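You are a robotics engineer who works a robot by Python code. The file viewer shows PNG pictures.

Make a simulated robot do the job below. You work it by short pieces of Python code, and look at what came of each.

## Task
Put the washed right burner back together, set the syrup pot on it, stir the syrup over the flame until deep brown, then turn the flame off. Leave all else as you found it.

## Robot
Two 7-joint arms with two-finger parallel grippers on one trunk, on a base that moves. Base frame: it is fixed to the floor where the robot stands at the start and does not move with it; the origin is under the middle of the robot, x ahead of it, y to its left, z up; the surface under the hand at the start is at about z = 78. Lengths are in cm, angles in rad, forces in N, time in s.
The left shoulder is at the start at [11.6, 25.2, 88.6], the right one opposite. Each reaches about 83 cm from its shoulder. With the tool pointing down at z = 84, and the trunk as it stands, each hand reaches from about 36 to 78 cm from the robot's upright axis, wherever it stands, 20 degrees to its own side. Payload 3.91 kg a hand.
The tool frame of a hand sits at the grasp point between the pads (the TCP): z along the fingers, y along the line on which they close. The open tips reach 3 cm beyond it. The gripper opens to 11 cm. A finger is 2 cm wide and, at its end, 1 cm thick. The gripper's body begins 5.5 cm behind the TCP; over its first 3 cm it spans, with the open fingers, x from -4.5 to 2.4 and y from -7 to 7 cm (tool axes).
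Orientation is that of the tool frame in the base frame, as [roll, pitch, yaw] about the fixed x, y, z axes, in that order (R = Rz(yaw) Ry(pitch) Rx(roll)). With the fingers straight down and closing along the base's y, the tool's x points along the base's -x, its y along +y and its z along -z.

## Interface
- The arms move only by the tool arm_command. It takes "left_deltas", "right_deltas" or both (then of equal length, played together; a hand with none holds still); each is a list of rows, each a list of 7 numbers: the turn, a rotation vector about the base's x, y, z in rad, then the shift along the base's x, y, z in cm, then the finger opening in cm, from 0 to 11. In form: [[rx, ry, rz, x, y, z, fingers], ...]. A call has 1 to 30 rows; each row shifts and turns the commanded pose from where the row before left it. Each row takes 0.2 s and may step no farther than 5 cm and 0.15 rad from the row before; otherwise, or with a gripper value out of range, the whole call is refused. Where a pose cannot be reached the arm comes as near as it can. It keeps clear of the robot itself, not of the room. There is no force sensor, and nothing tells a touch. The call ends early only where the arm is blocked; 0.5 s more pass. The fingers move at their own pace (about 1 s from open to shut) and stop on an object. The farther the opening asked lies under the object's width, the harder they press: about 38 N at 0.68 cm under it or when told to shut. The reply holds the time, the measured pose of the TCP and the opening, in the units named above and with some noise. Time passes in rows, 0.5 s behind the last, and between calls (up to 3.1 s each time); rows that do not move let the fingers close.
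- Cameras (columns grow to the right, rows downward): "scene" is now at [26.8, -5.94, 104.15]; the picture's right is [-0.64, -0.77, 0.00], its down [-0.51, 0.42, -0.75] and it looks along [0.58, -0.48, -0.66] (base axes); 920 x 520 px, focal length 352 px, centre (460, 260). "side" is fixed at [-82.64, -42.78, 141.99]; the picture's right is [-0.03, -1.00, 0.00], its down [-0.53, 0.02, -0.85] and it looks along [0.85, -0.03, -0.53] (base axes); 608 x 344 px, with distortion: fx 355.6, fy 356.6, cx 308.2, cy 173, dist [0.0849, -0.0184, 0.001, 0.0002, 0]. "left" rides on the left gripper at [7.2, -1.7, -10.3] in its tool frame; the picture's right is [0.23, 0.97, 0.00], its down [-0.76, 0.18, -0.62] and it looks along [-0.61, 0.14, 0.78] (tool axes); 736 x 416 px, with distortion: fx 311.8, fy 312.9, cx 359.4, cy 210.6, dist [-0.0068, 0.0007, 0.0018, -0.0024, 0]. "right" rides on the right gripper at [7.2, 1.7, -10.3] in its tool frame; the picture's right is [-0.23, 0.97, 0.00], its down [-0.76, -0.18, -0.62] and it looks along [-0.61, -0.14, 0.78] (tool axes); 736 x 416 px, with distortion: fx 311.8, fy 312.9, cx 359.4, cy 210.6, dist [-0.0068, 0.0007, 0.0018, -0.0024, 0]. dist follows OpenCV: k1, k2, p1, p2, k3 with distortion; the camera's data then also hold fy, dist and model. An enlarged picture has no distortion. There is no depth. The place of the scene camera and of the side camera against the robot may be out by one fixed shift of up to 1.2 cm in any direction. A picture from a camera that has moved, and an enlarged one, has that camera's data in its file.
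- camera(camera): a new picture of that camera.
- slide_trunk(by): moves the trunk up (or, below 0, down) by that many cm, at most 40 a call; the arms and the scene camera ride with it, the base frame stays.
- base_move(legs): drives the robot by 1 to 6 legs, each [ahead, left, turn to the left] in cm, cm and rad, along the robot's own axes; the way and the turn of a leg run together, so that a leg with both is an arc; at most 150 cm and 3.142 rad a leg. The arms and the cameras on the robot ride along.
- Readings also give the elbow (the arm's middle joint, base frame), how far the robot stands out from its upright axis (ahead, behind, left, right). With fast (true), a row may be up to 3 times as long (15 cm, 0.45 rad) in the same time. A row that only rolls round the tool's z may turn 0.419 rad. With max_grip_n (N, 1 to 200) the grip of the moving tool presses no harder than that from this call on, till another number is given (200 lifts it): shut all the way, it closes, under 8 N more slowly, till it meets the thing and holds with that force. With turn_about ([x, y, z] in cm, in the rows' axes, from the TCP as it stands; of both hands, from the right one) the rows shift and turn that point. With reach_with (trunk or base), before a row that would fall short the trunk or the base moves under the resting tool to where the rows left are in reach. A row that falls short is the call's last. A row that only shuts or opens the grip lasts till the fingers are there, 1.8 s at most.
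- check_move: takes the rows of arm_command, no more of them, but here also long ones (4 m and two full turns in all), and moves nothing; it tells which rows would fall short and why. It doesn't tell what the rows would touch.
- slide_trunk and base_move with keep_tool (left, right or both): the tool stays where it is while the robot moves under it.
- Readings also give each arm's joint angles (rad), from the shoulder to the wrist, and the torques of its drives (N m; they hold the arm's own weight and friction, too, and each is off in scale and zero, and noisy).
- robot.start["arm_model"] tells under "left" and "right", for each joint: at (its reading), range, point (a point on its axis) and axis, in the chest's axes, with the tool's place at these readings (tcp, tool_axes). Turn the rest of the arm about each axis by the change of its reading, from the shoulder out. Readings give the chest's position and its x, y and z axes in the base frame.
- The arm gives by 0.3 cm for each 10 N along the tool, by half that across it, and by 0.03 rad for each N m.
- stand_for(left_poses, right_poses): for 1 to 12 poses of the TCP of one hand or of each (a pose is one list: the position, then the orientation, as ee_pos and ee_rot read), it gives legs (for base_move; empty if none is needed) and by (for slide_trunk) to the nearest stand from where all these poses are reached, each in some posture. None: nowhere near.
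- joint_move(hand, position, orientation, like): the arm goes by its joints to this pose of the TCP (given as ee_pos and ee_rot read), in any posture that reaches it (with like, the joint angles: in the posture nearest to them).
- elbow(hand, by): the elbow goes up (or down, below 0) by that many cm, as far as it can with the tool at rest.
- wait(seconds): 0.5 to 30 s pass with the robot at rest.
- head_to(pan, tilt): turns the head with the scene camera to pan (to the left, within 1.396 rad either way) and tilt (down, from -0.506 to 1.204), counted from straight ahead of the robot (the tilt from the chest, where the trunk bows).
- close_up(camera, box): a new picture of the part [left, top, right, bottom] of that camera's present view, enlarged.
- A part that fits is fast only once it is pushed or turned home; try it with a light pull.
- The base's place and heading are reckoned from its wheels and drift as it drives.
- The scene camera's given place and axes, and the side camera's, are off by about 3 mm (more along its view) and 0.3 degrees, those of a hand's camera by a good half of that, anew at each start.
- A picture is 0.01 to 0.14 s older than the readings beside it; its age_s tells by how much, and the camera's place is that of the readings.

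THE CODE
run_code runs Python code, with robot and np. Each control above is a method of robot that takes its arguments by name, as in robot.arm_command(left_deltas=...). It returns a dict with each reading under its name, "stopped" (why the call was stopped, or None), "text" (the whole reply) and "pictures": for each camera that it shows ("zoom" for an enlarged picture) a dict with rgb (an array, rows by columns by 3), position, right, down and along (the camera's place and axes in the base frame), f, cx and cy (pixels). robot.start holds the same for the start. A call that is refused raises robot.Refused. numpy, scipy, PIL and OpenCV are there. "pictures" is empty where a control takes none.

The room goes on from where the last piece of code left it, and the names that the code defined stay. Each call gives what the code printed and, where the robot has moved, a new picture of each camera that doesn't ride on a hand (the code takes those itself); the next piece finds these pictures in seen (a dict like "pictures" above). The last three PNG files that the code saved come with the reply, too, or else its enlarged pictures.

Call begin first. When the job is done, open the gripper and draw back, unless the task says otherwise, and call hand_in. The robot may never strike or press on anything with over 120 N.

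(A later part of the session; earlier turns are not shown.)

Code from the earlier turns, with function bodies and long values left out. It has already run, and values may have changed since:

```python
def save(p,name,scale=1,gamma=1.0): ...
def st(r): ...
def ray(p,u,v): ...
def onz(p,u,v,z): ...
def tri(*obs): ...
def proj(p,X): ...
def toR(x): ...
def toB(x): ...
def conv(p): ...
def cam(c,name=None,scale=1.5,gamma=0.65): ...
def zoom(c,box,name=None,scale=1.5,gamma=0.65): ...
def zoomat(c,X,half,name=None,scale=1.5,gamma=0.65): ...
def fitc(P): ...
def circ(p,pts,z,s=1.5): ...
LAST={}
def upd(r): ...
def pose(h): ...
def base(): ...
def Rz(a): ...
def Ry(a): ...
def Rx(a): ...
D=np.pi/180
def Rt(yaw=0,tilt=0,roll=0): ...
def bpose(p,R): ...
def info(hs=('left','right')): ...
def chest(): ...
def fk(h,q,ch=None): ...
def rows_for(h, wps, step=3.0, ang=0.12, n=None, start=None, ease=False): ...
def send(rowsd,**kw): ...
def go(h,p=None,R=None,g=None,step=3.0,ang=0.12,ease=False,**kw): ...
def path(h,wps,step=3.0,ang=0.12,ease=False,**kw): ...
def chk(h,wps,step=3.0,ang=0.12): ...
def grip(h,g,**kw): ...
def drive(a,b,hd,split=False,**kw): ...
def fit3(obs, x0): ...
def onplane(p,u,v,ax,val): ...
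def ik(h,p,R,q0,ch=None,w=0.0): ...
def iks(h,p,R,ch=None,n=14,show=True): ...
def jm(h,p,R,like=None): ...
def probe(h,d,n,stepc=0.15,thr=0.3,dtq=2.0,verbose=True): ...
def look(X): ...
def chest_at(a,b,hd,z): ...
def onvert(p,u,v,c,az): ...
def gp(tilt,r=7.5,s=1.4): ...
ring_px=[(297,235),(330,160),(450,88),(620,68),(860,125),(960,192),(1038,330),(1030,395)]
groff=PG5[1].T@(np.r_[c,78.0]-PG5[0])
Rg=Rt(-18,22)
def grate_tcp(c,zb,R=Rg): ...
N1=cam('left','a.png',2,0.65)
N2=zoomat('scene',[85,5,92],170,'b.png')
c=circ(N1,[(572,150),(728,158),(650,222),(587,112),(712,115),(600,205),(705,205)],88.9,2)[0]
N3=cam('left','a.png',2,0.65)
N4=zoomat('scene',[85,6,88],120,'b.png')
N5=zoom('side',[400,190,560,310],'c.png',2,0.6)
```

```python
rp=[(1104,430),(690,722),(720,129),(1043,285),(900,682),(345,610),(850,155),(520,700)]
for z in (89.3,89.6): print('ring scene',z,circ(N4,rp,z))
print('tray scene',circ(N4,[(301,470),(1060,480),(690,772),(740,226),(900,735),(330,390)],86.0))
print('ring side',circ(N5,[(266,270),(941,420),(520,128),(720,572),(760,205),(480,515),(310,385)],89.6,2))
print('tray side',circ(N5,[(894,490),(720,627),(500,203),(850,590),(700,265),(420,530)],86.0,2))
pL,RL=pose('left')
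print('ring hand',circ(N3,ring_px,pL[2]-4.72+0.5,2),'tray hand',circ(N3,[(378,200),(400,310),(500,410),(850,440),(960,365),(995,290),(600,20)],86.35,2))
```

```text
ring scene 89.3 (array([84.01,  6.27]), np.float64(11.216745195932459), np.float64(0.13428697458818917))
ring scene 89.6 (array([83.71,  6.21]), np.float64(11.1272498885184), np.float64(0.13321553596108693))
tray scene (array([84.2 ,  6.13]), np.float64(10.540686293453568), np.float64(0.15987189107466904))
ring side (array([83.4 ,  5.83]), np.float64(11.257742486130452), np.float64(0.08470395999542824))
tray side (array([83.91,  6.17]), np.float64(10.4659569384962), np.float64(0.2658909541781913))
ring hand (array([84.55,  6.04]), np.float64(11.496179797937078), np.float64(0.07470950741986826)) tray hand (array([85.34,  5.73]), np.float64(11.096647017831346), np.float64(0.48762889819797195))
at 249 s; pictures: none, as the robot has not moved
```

```python
p=pose('left')[0]
go('left',p+[0.3,0.05,-2.3],Rg,step=0.8,ease=True); info(['left'])
N3=cam('left','a.png',2,0.65)
N4=zoomat('scene',[84.3,6,87],120,'b.png')
N5=zoom('side',[400,190,560,310],'c.png',2,0.6)
```

```text
t 250.3 stopped None base 24.3 -3.6 0.2deg trunk [-36.8, 14.6] out [55.6, 30.2, 49.4, 55.7]
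  left [77.48  8.67 91.93] z [ 0.36 -0.12 -0.93] y [ 0.31  0.95 -0.  ] w 0.38 elb [ 59.51  39.67 111.63] 
     q [2.154, 0.646, -1.676, 1.95, 1.264, -1.285, 1.042] tq [18.73, 1.13, 11.34, -0.52, -0.6, 0.47, 0.0]
at 250 s; pictures: scene, side, a.png, b.png, c.png
```

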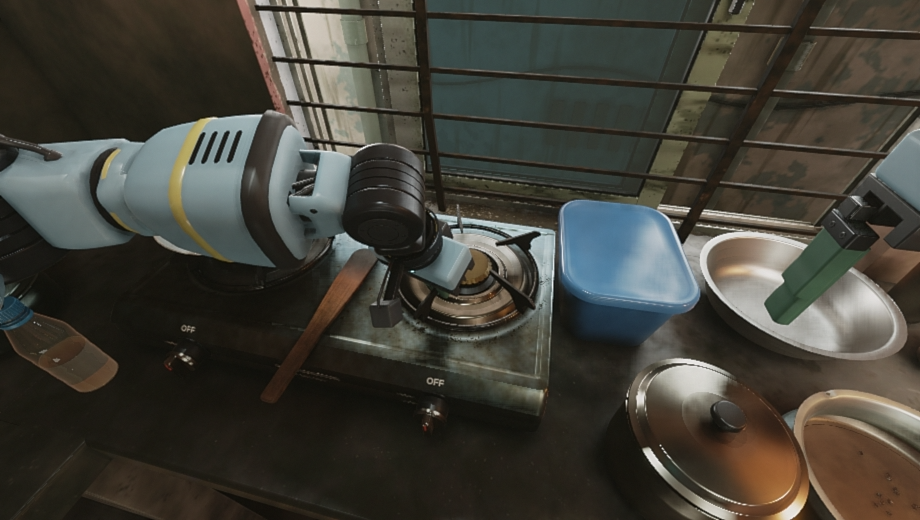

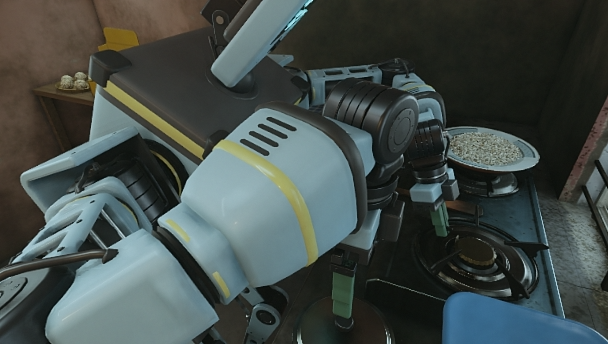

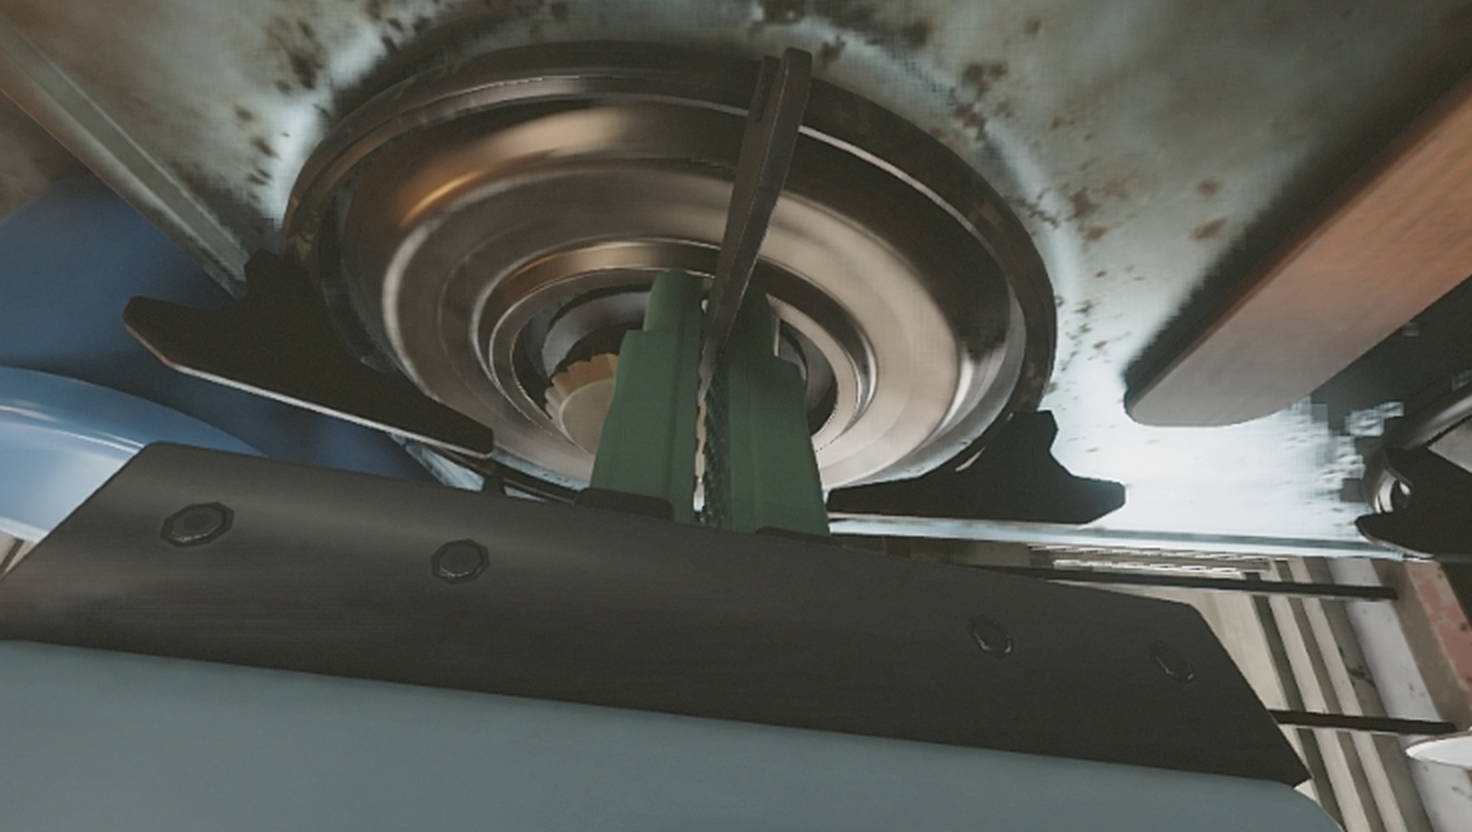

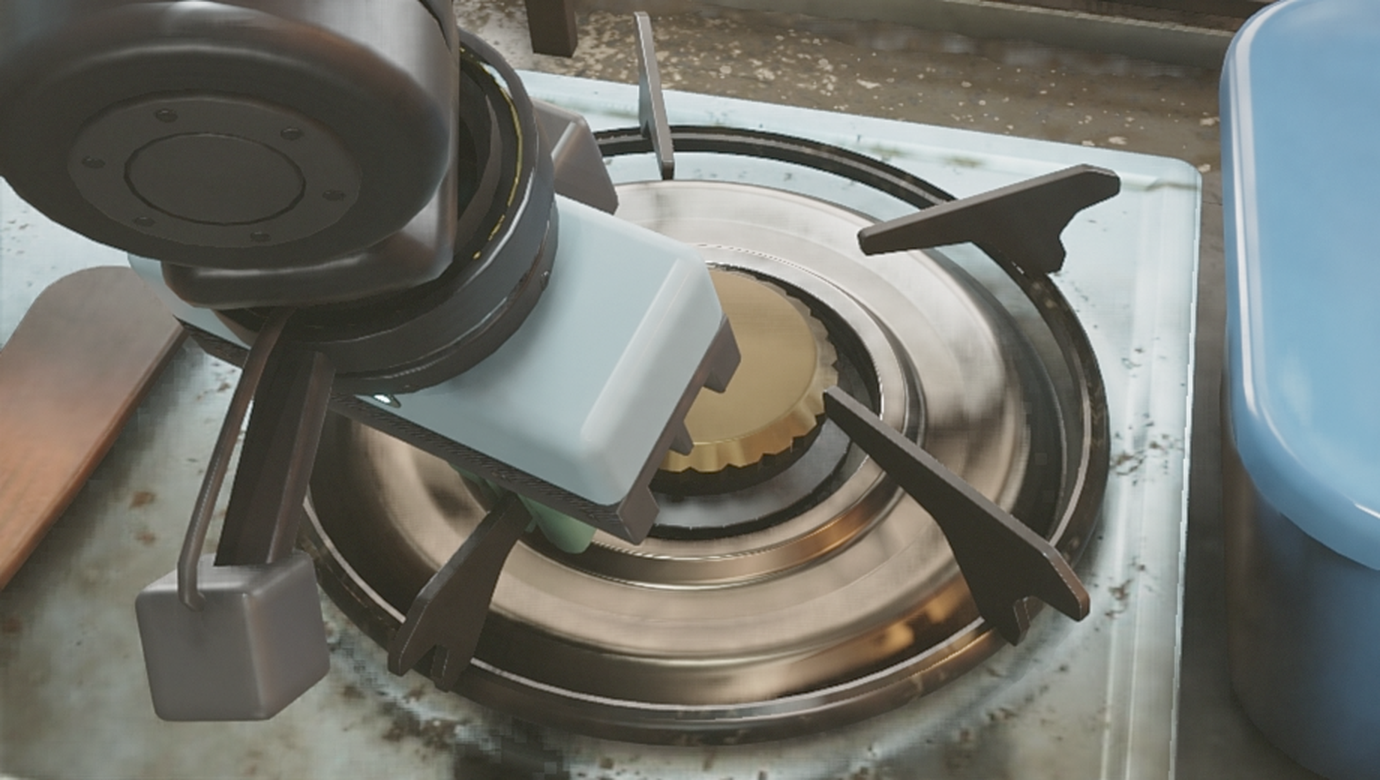

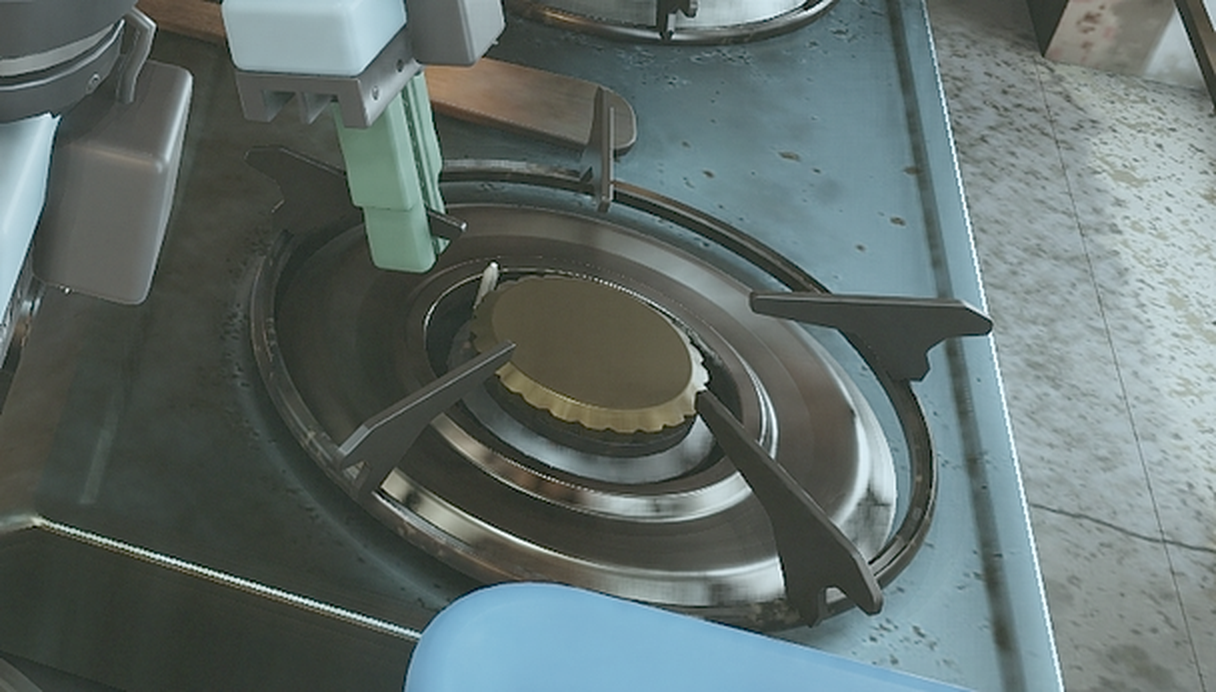

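```python
probe('left',[0,0,-1],10,stepc=0.17,thr=0.35,dtq=2.8)
N4=zoomat('scene',[84.3,6,87],120,'b.png')
N5=zoom('side',[400,190,560,310],'c.png',2,0.6)
```

```text
1 [77.54  8.83 91.72] lag -0.04 [ 0.34 -0.31 -0.26 -0.04 -0.06 -0.06  0.06]
2 [77.39  8.7  91.61] lag 0.02 [ 0.24 -0.22 -0.14  0.1  -0.12 -0.01  0.04]
3 [77.49  8.65 91.46] lag 0.04 [ 0.27 -0.48  0.    0.06 -0.08 -0.02  0.06]
4 [77.45  8.64 91.27] lag 0.02 [ 0.27 -0.54  0.01  0.15 -0.11 -0.04  0.04]
5 [77.6   8.7  91.03] lag -0.05 [ 0.12 -0.73 -0.1   0.3  -0.11 -0.06  0.05]
6 [77.63  8.7  90.88] lag -0.03 [-0.07  0.11 -0.31  0.25  0.13 -0.27 -0.04]
7 [77.63  8.7  90.89] lag 0.15 [-2.46 -0.77 -1.74  0.53  0.25 -0.33  0.08]
8 [77.63  8.7  90.88] lag 0.31 [-4.59 -0.79 -3.26  0.52  0.5  -0.27  0.  ]
at 254 s; pictures: scene, side, b.png, c.png
```

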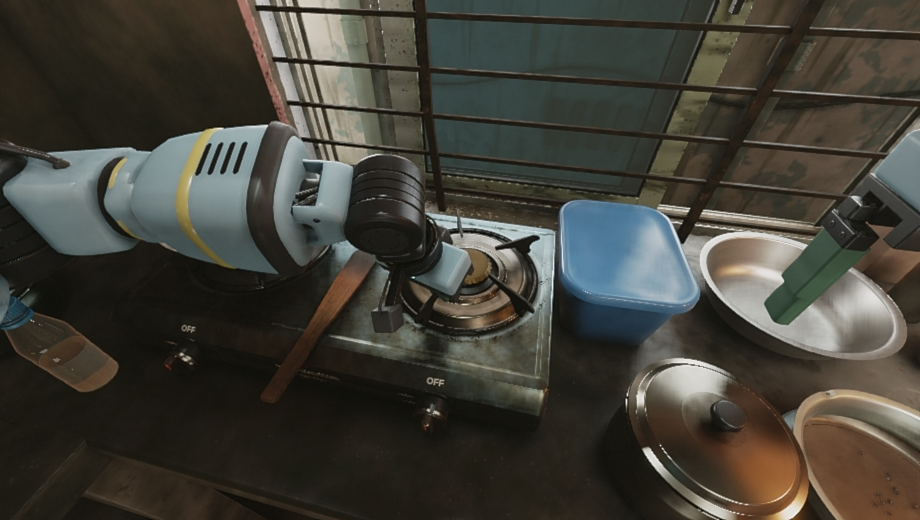

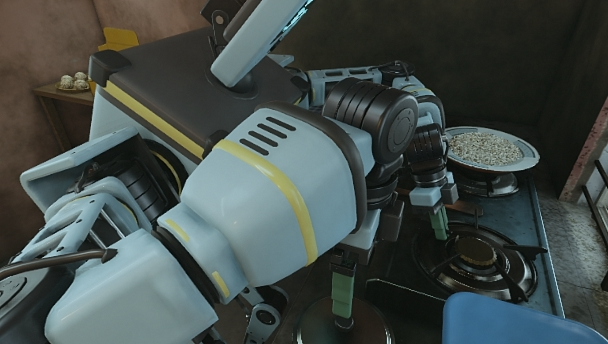

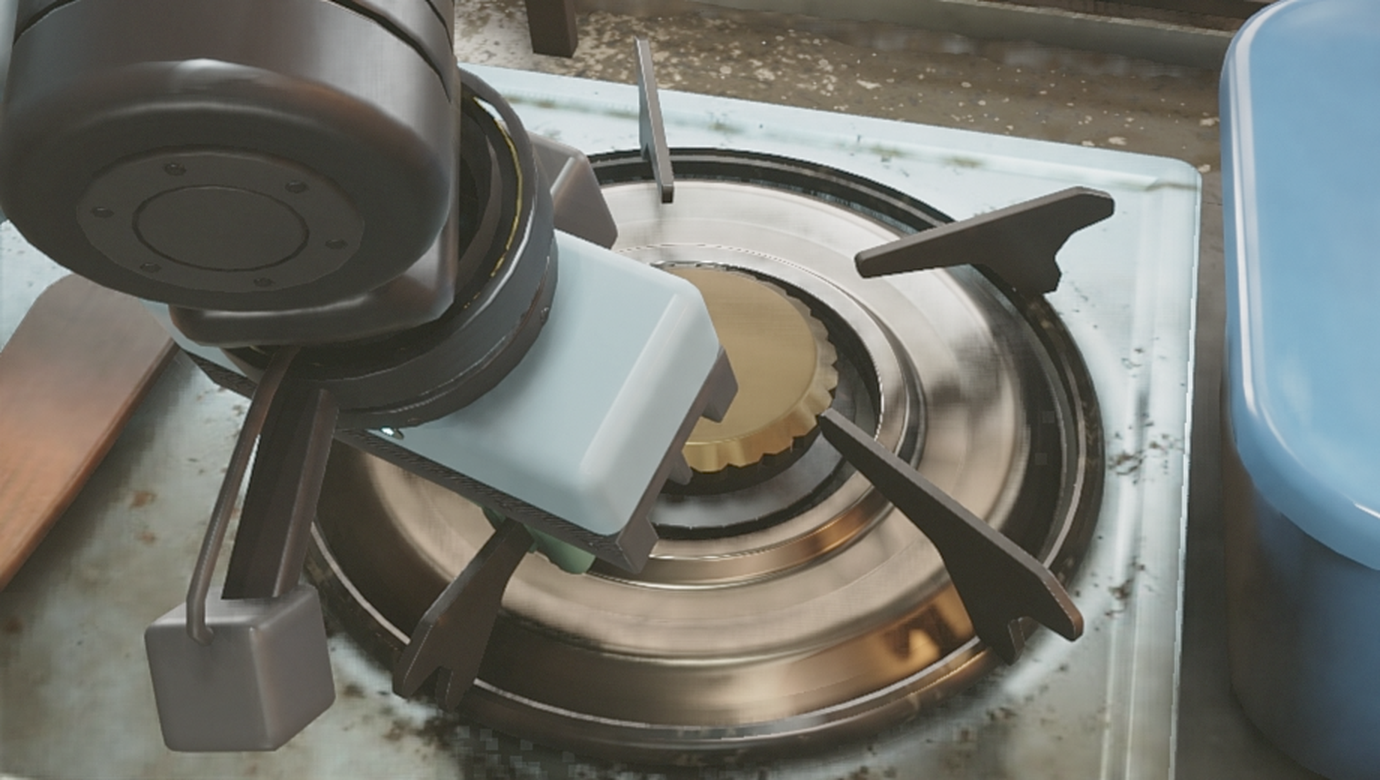

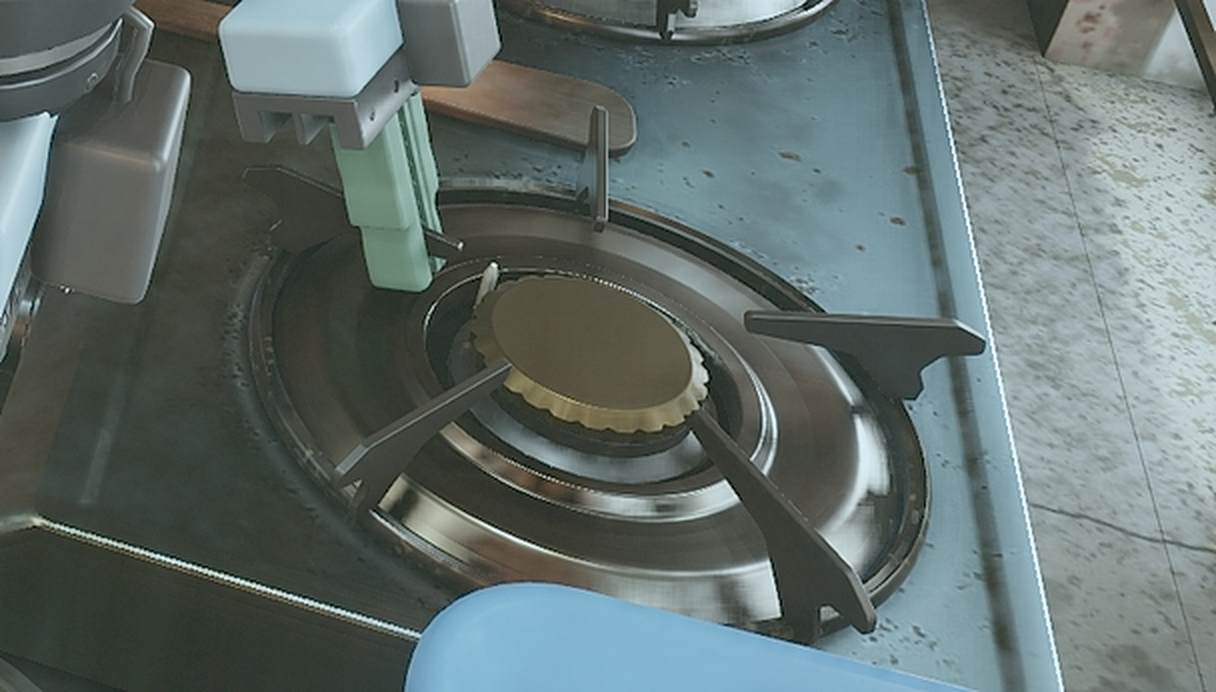

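```python
send({'left':[[0,0,0,0,0,0.3,0.0]]}); grip('left',1.6)
p,R=pose('left'); go('left',p-R[:,2]*2+[0,0,3],None,step=1); go('left',[81,7.5,106],Rt(0,0),8.0,step=2.5)
N6=cam('left','a.png',2,0.65)
go('left',[68,20,110],Rt(0,0))
N7=zoomat('scene',[84.3,6,88],120,'b.png')
look([63,-43,84]); P1=cam('scene'); P2=zoomat('scene',[63.7,-43,84],150,'c.png'); info()
```

```text
t 262.3 stopped None base 24.3 -3.6 0.2deg trunk [-36.8, 14.6] out [48.7, 30.2, 55.3, 55.7]
  left [ 67.99  19.9  110.02] z [-0.  0. -1.] y [-0.  1.  0.] w 7.98 elb [ 53.48  45.36 119.45] 
     q [2.456, 0.86, -1.443, 1.934, 1.953, -1.859, 1.145] tq [14.64, -1.1, 8.82, -2.43, 0.03, -0.06, 0.05]
  right [ 66.89 -26.04 109.18] z [ 0.  0. -1.] y [-0.  1.  0.] w 9.96 elb [ 52.59 -52.32 119.95] 
     q [2.51, 0.887, -1.522, 1.998, -1.164, 1.792, -1.976] tq [13.93, -3.05, 7.68, -3.58, 0.01, 0.15, -0.1]
at 262 s; pictures: scene, side, a.png, b.png, c.png
```

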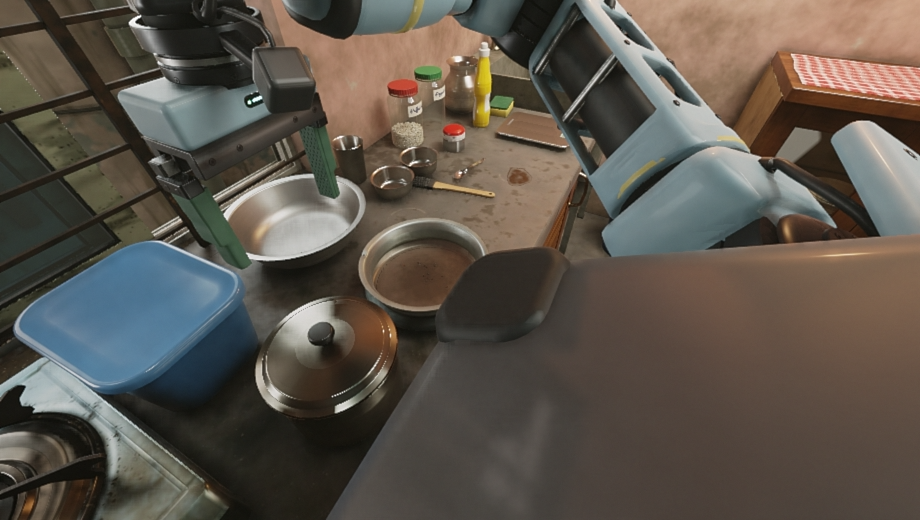

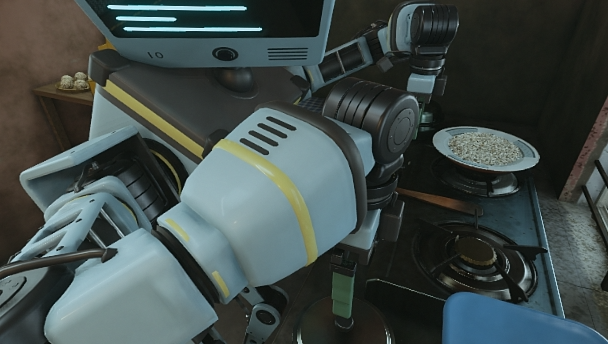

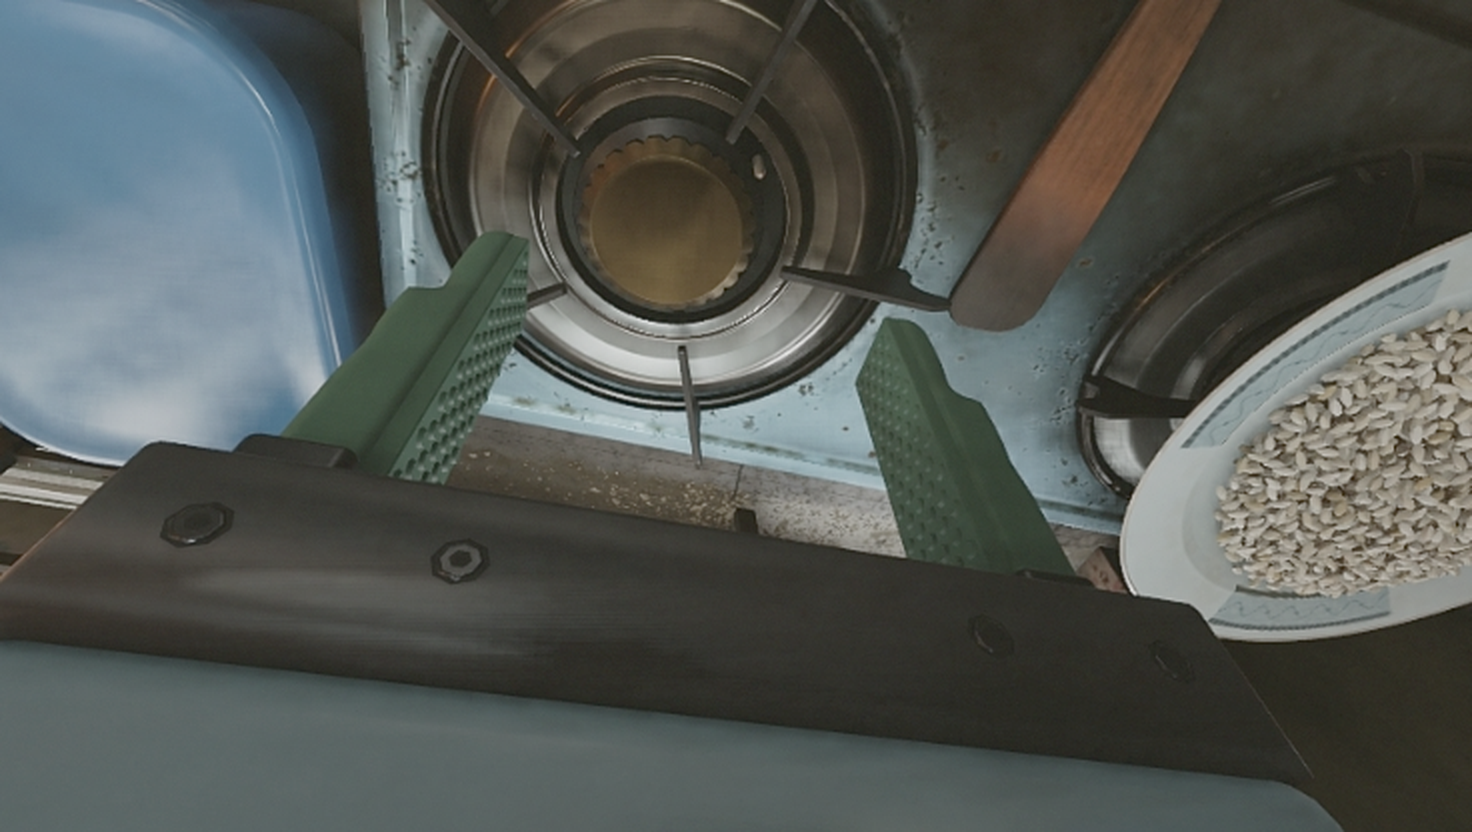

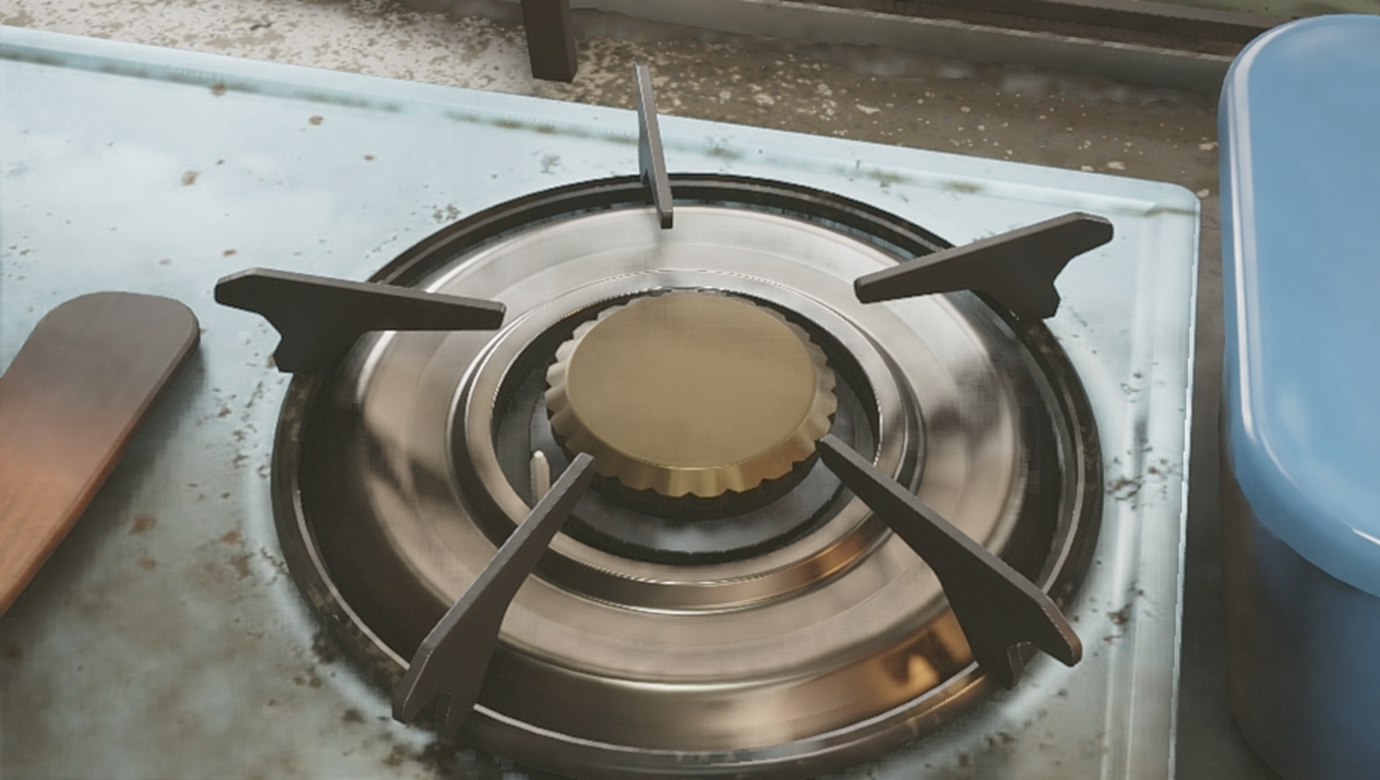

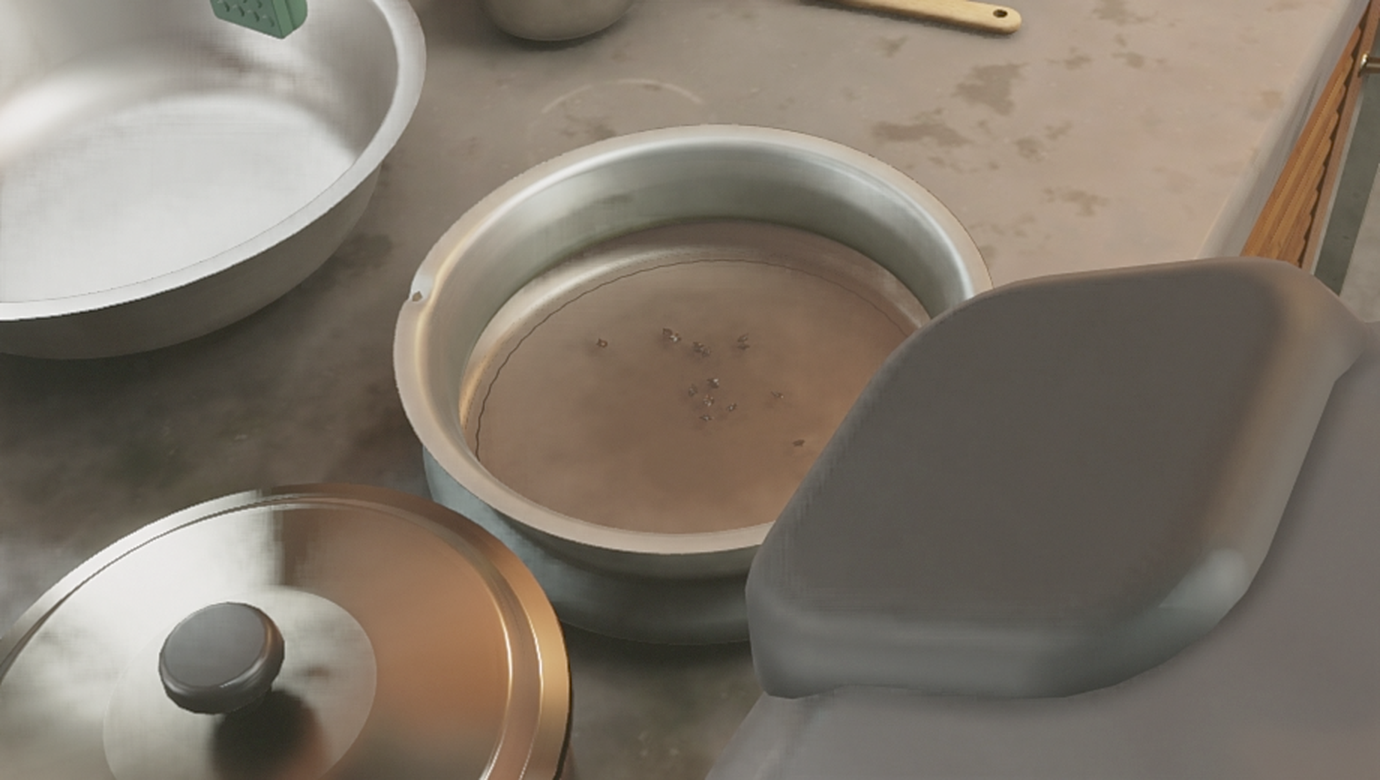

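```python
print('tips',circ(N6,[(577,153),(730,140),(782,273),(682,347),(565,288)],90.3,2),'cap',circ(N6,[(590,232),(745,232),(667,158),(667,305),(612,180),(722,285)],88.9,2))
drive(20,-41,0); info()
look([63,-43,84]); P3=cam('scene'); P4=zoomat('scene',[63.7,-40,84],170,'a.png')
P5=cam('left','b.png',2,0.7); P6=cam('right','c.png',2,0.7)
```

```text
tips (array([84.98,  6.1 ]), np.float64(5.198645902120071), np.float64(0.04739323923767458)) cap (array([85.13,  6.04]), np.float64(3.483265843438867), np.float64(0.06574194294818048))
t 266.5 stopped None base 20.0 -42.2 0.0deg trunk [-36.8, 14.6] out [48.7, 30.2, 55.3, 55.7]
  left [ 63.78 -18.69 110.06] z [ 0.  0. -1.] y [-0.  1.  0.] w 7.98 elb [ 49.46   6.52 119.25] 
     q [2.456, 0.86, -1.443, 1.934, 1.953, -1.859, 1.145] tq [14.6, -1.06, 8.98, -2.42, 0.05, -0.03, 0.04]
  right [ 62.74 -64.79 109.1 ] z [ 0.01  0.   -1.  ] y [0. 1. 0.] w 9.96 elb [ 48.51 -91.02 120.12] 
     q [2.51, 0.887, -1.522, 1.998, -1.164, 1.792, -1.976] tq [14.4, -3.36, 7.63, -3.52, 0.03, 0.12, -0.11]
at 268 s; pictures: scene, side, a.png, b.png, c.png
```

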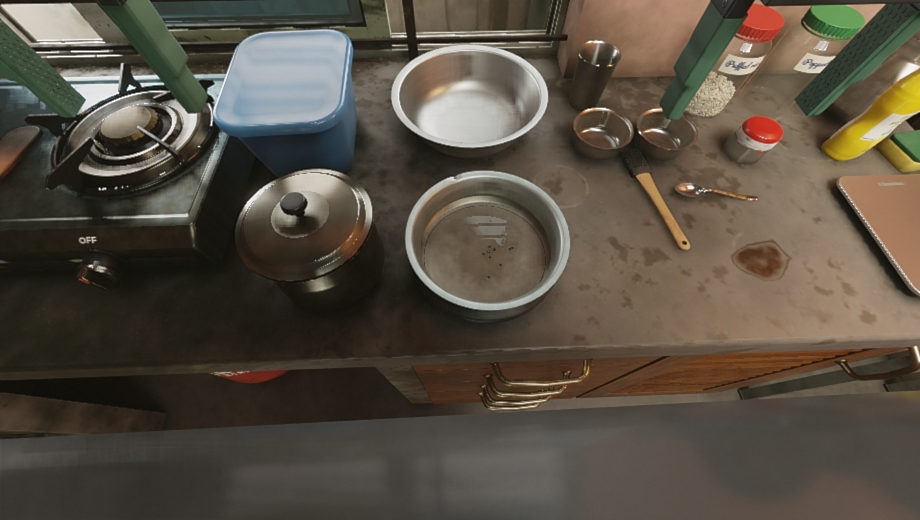

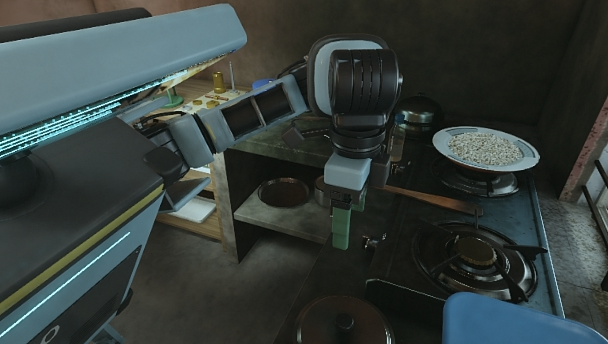

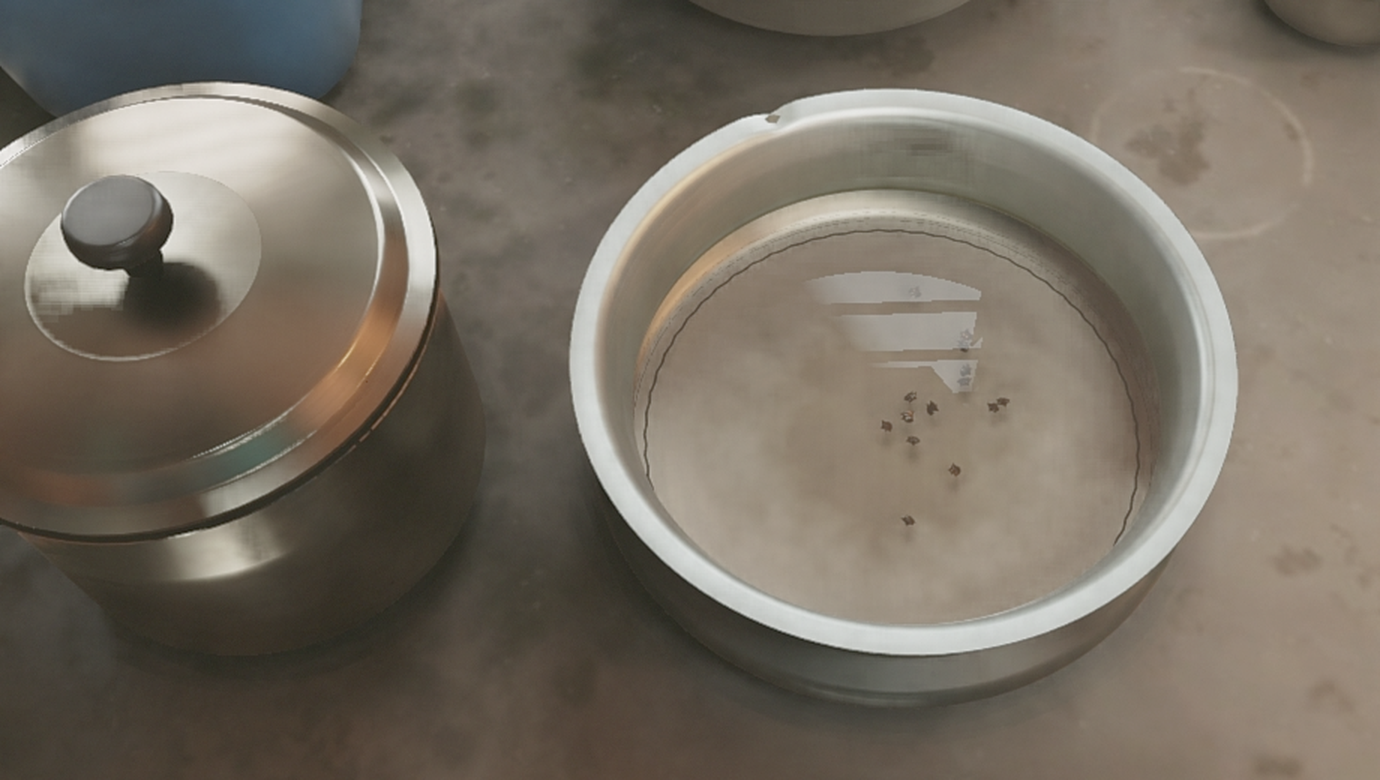

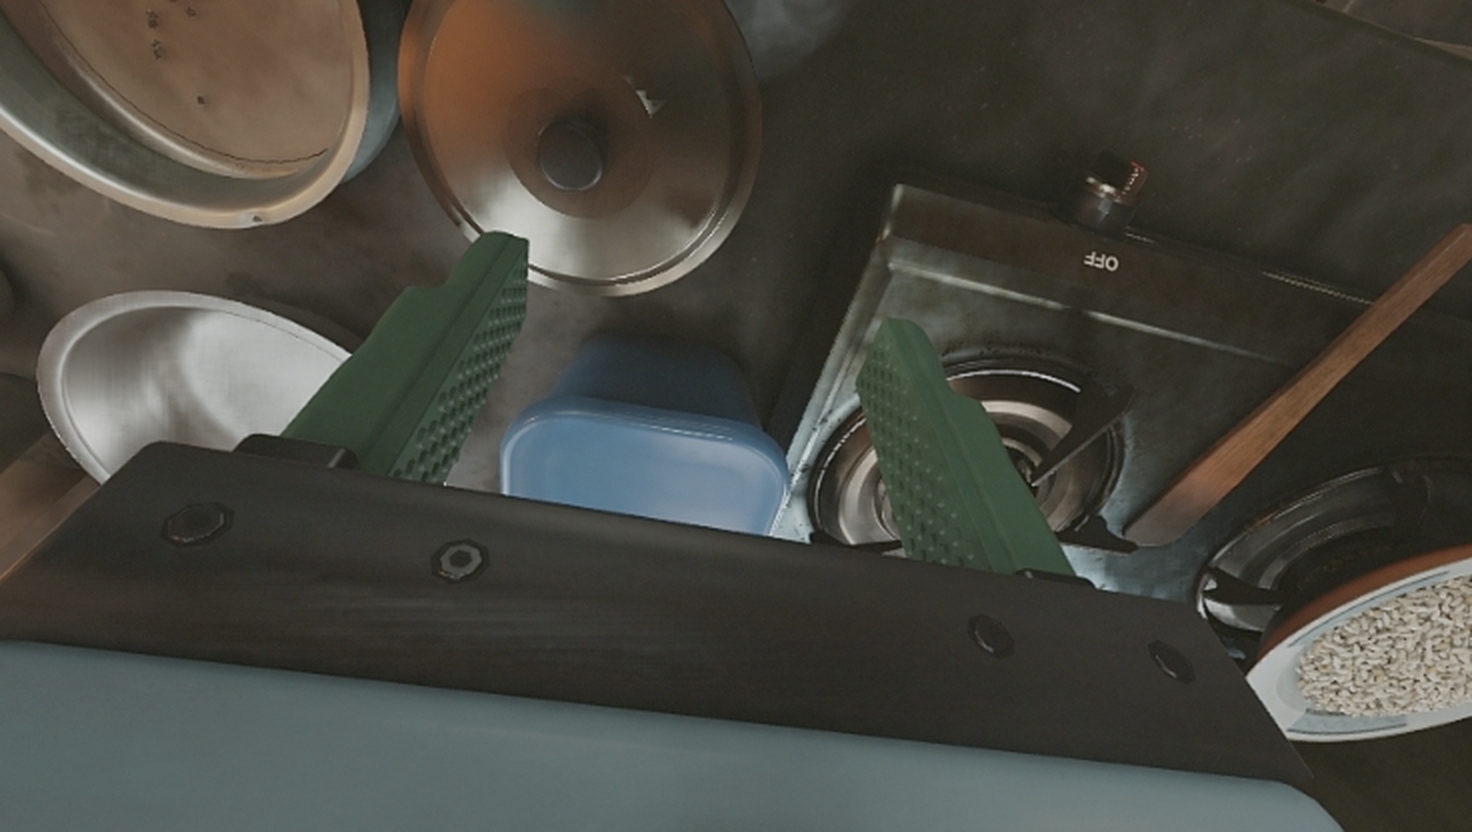

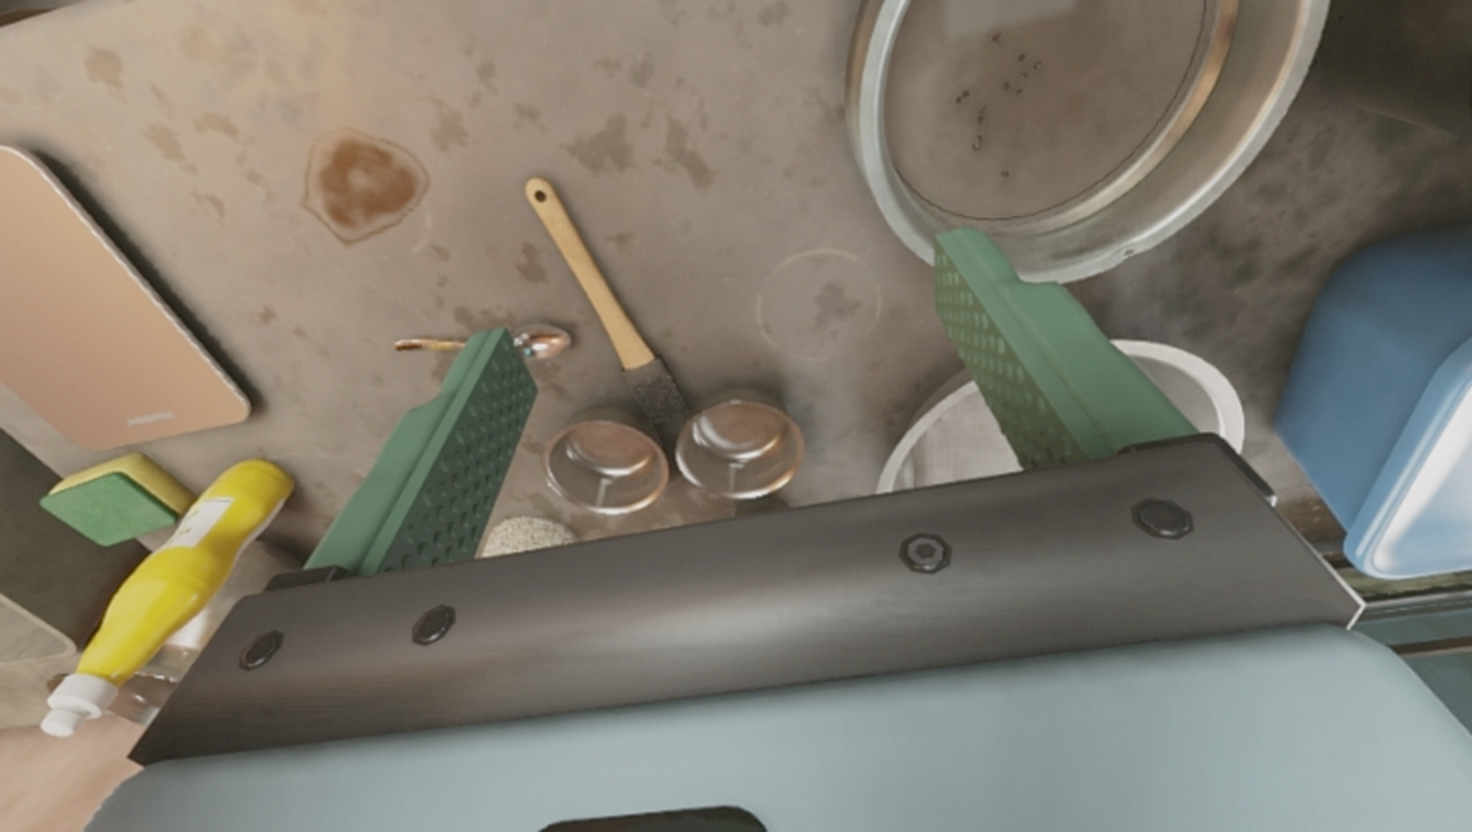

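```python
print('dent',tri((P5,257/2,218/2),(P6,1128/2,253/2)),tri((P5,257/2,218/2),(P6,1128/2,253/2),(P4,772/1.5,118/1.5)))
print('speck',tri((P5,201/2,100/2),(P6,1005/2,175/2)),tri((P5,201/2,100/2),(P6,1005/2,175/2),(P4,914/1.5,292/1.5)))
r5=[(0,133),(100,195),(200,226),(300,213),(352,155),(370,70),(364,10)]
r6=[(875,10),(859,100),(880,205),(925,260),(1065,282),(1200,215),(1290,100),(1328,10)]
r4=[(570,365),(1238,385),(895,89),(920,656),(650,178),(1130,172),(660,555),(1165,560)]
print('rim hands',fit3([(P5,r5,2),(P6,r6,2)],[63,-44,87,10.4]))
for z in (86,87,88): print(z,circ(P5,r5,z,2),circ(P6,r6,z,2),circ(P4,r4,z))
print('lid knob',tri((P5,569/2,158/2),(P4,112/1.5,212/1.5)))
print('lid rim',fit3([(P5,[(398,80),(430,190),(600,296),(700,265),(762,130),(730,15)],2),(P4,[(215,82),(380,145),(440,280),(380,400),(240,500),(100,532),(50,120)],1.5)],[62,-22,90,8.5]))
print('neck',[circ(P4,[(637,385),(680,275),(770,210),(890,187),(1040,225),(1130,325),(1160,420)],z) for z in (82,83,84)])
print('liquid',[circ(P4,[(646,440),(680,330),(770,256),(880,231),(1020,265),(1110,360),(1139,460)],z) for z in (79,80,81)])
print('belly',[circ(P4,[(900,706),(760,677),(1080,660),(1150,595),(650,590)],z) for z in (80,81,82)])
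```

```text
dent (array([ 75.47, -43.17,  85.04]), [0.1, 0.1]) (array([ 75.37, -43.12,  84.72]), [0.21, 0.35, 0.51])
speck (array([ 71.48, -48.38,  79.53]), [0.12, 0.12]) (array([ 71.35, -48.37,  79.14]), [0.22, 0.39, 0.53])
rim hands (array([ 65.53, -47.  ,  85.25,  11.01]), 0.29)
86 (array([ 64.89, -46.68]), np.float64(11.16796420330745), np.float64(0.10328227242944799)) (array([ 65.39, -47.37]), np.float64(10.69443759039378), np.float64(0.1773565978126932)) (array([ 64.16, -46.81]), np.float64(10.590233902885647), np.float64(0.06671453521916959))
87 (array([ 64.65, -45.92]), np.float64(10.843314081118598), np.float64(0.10027988078909722)) (array([ 65.1 , -47.84]), np.float64(10.372703607529528), np.float64(0.17202096009300405)) (array([ 63.52, -46.69]), np.float64(10.315091426842761), np.float64(0.06498123994187033))
88 (array([ 64.4 , -45.16]), np.float64(10.518663958929903), np.float64(0.09727748914882817)) (array([ 64.8 , -48.32]), np.float64(10.05096962466605), np.float64(0.16668532237259548)) (array([ 62.89, -46.57]), np.float64(10.039948950800058), np.float64(0.06324794466464212))
lid knob (array([ 65.25, -24.59,  92.87]), [0.27, 0.27])
lid rim (array([ 65.28, -24.57,  89.16,   8.19]), 0.5)
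neck [(array([ 64.62, -46.87]), np.float64(8.99767052979913), np.float64(0.13462752111238885)), (array([ 64.04, -46.76]), np.float64(8.785910809163958), np.float64(0.13145906921543293)), (array([ 63.45, -46.65]), np.float64(8.574151088528096), np.float64(0.12829061731791214))]
liquid [(array([ 64.84, -46.92]), np.float64(8.932649414168454), np.float64(0.11676791537388809)), (array([ 64.29, -46.81]), np.float64(8.736284291852405), np.float64(0.11420102341156557)), (array([ 63.73, -46.71]), np.float64(8.539919169535906), np.float64(0.11163413144908674))]
belly [(array([ 64.82, -47.  ]), np.float64(10.834898962554467), np.float64(0.054878124571745346)), (array([ 64.26, -46.89]), np.float64(10.59136335988988), np.float64(0.053644631099823314)), (array([ 63.69, -46.78]), np.float64(10.34782775722488), np.float64(0.05241113762798655))]
at 268 s; pictures: none, as the robot has not moved
```

```python
def potgrip(c,zr,phi=135,tilt=15,up=0):
    out={}
    for h,s in (('left',1),('right',-1)):
        rad=s*np.array([np.cos(phi*D),np.sin(phi*D),0])
        z=-np.sin(tilt*D)*rad-np.cos(tilt*D)*np.array([0,0,1.]); x=Rt(phi-90,0)[:,0]; y=np.cross(z,x)
        R=np.stack([x,y,z],1); out[h]=(np.r_[c,zr+0.3]+10.45*rad-z*up,R)
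    return out
cP=np.array([65.5,-47.0])
g=potgrip(cP,85.3,up=8); g0=potgrip(cP,85.3)
rl,_=rows_for('left',[(g['left'][0]+[0,0,10],g['left'][1],4.5),(g['left'][0],),(g0['left'][0],)],n=8)
rr,_=rows_for('right',[(g['right'][0]+[0,0,10],g['right'][1],4.5),(g['right'][0],),(g0['right'][0],)],n=8)
print(robot.check_move(left_deltas=rl,right_deltas=rr)['text'])
for h in ('left','right'):
    q0=np.array(LAST[h+'_joint angles'])
    q,e,m=ik(h,*g0[h],q0,w=0.1); print(h,'pick',q,e,m,fk(h,q)[2][3])
    ch=chest_at(28,6,0,111.4); gs=potgrip(np.array([85,6]),97.6)
    q,e,m=ik(h,*gs[h],q0,ch,w=0.1); print(h,'place',q,e,m,fk(h,q,ch)[2][3])
```

```text
every row is in reach
left pick [ 1.82  0.43 -1.54  2.2   1.11 -1.5   2.54] 0.0004650891781723359 0.31056362877514454 [ 57.44  -5.45 102.33]
left place [ 2.17  0.55 -1.5   1.9   1.54 -1.44  2.15] 0.0001665780784285166 0.571662868439317 [ 64.8   46.13 113.32]
right pick [ 1.94  0.54 -1.55  1.52 -1.43  1.46 -2.97] 0.0005254786508864105 0.03395145603388672 [ 56.88 -81.68 106.25]
right place [ 2.02  0.21 -1.22  1.04 -1.57  1.78 -3.  ] 4.575181819570531 1.2245759961615477e-11 [ 68.17 -23.52 109.38]
at 268 s; pictures: scene, side
```

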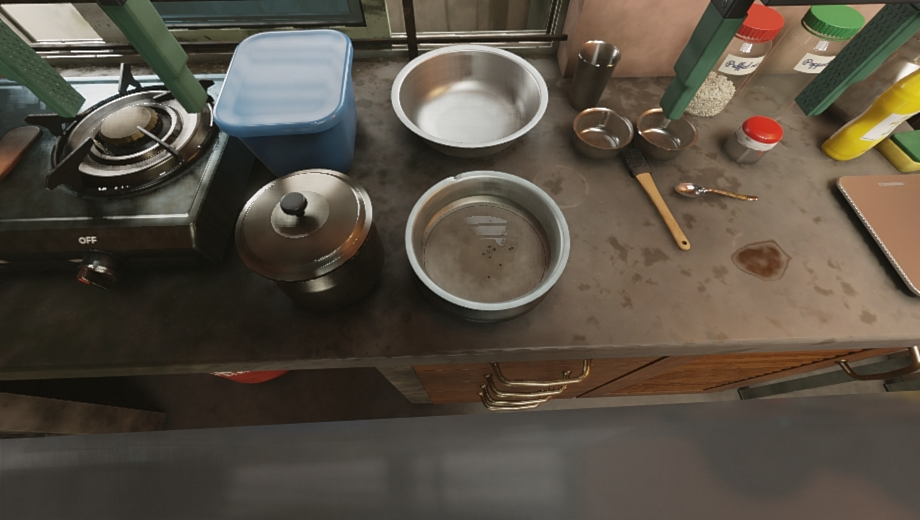

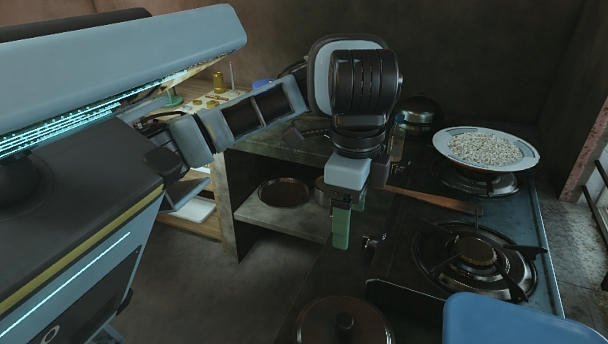

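```python
q,e,m=ik('right',np.array([66,-66,108.]),Rt(30,0),np.array([2.4,0.8,-1.5,1.9,1.9,-1.8,0.6]),w=0.2); print(q,e,m)
jm('right',[66,-66,108],Rt(30,0),q); info(['right'])
g=potgrip(cP,85.3,up=7)
rl,_=rows_for('left',[(g['left'][0]+[0,0,12],g['left'][1],4.5),(g['left'][0],)],n=9)
rr,_=rows_for('right',[(g['right'][0]+[0,0,12],g['right'][1],4.5),(g['right'][0],)],n=9)
print(robot.check_move(left_deltas=rl,right_deltas=rr)['text'])
```

```text
[ 2.47  0.87 -1.55  1.9   1.91 -1.79  0.54] 0.001282483478101886 0.22090703191534877
t 273.9 stopped None base 20.0 -42.2 0.1deg trunk [-36.8, 14.6] out [50.9, 30.2, 55.3, 55.6]
  right [ 66.09 -66.02 108.  ] z [ 0. -0. -1.] y [-0.5   0.87 -0.  ] w 9.96 elb [ 48.33 -90.47 120.85] 
     q [2.576, 0.873, -1.669, 1.894, 1.955, -1.73, 0.517] tq [14.87, -3.62, 7.88, -3.47, 0.06, 0.13, -0.07]
every row is in reach
at 274 s; pictures: scene, side
```

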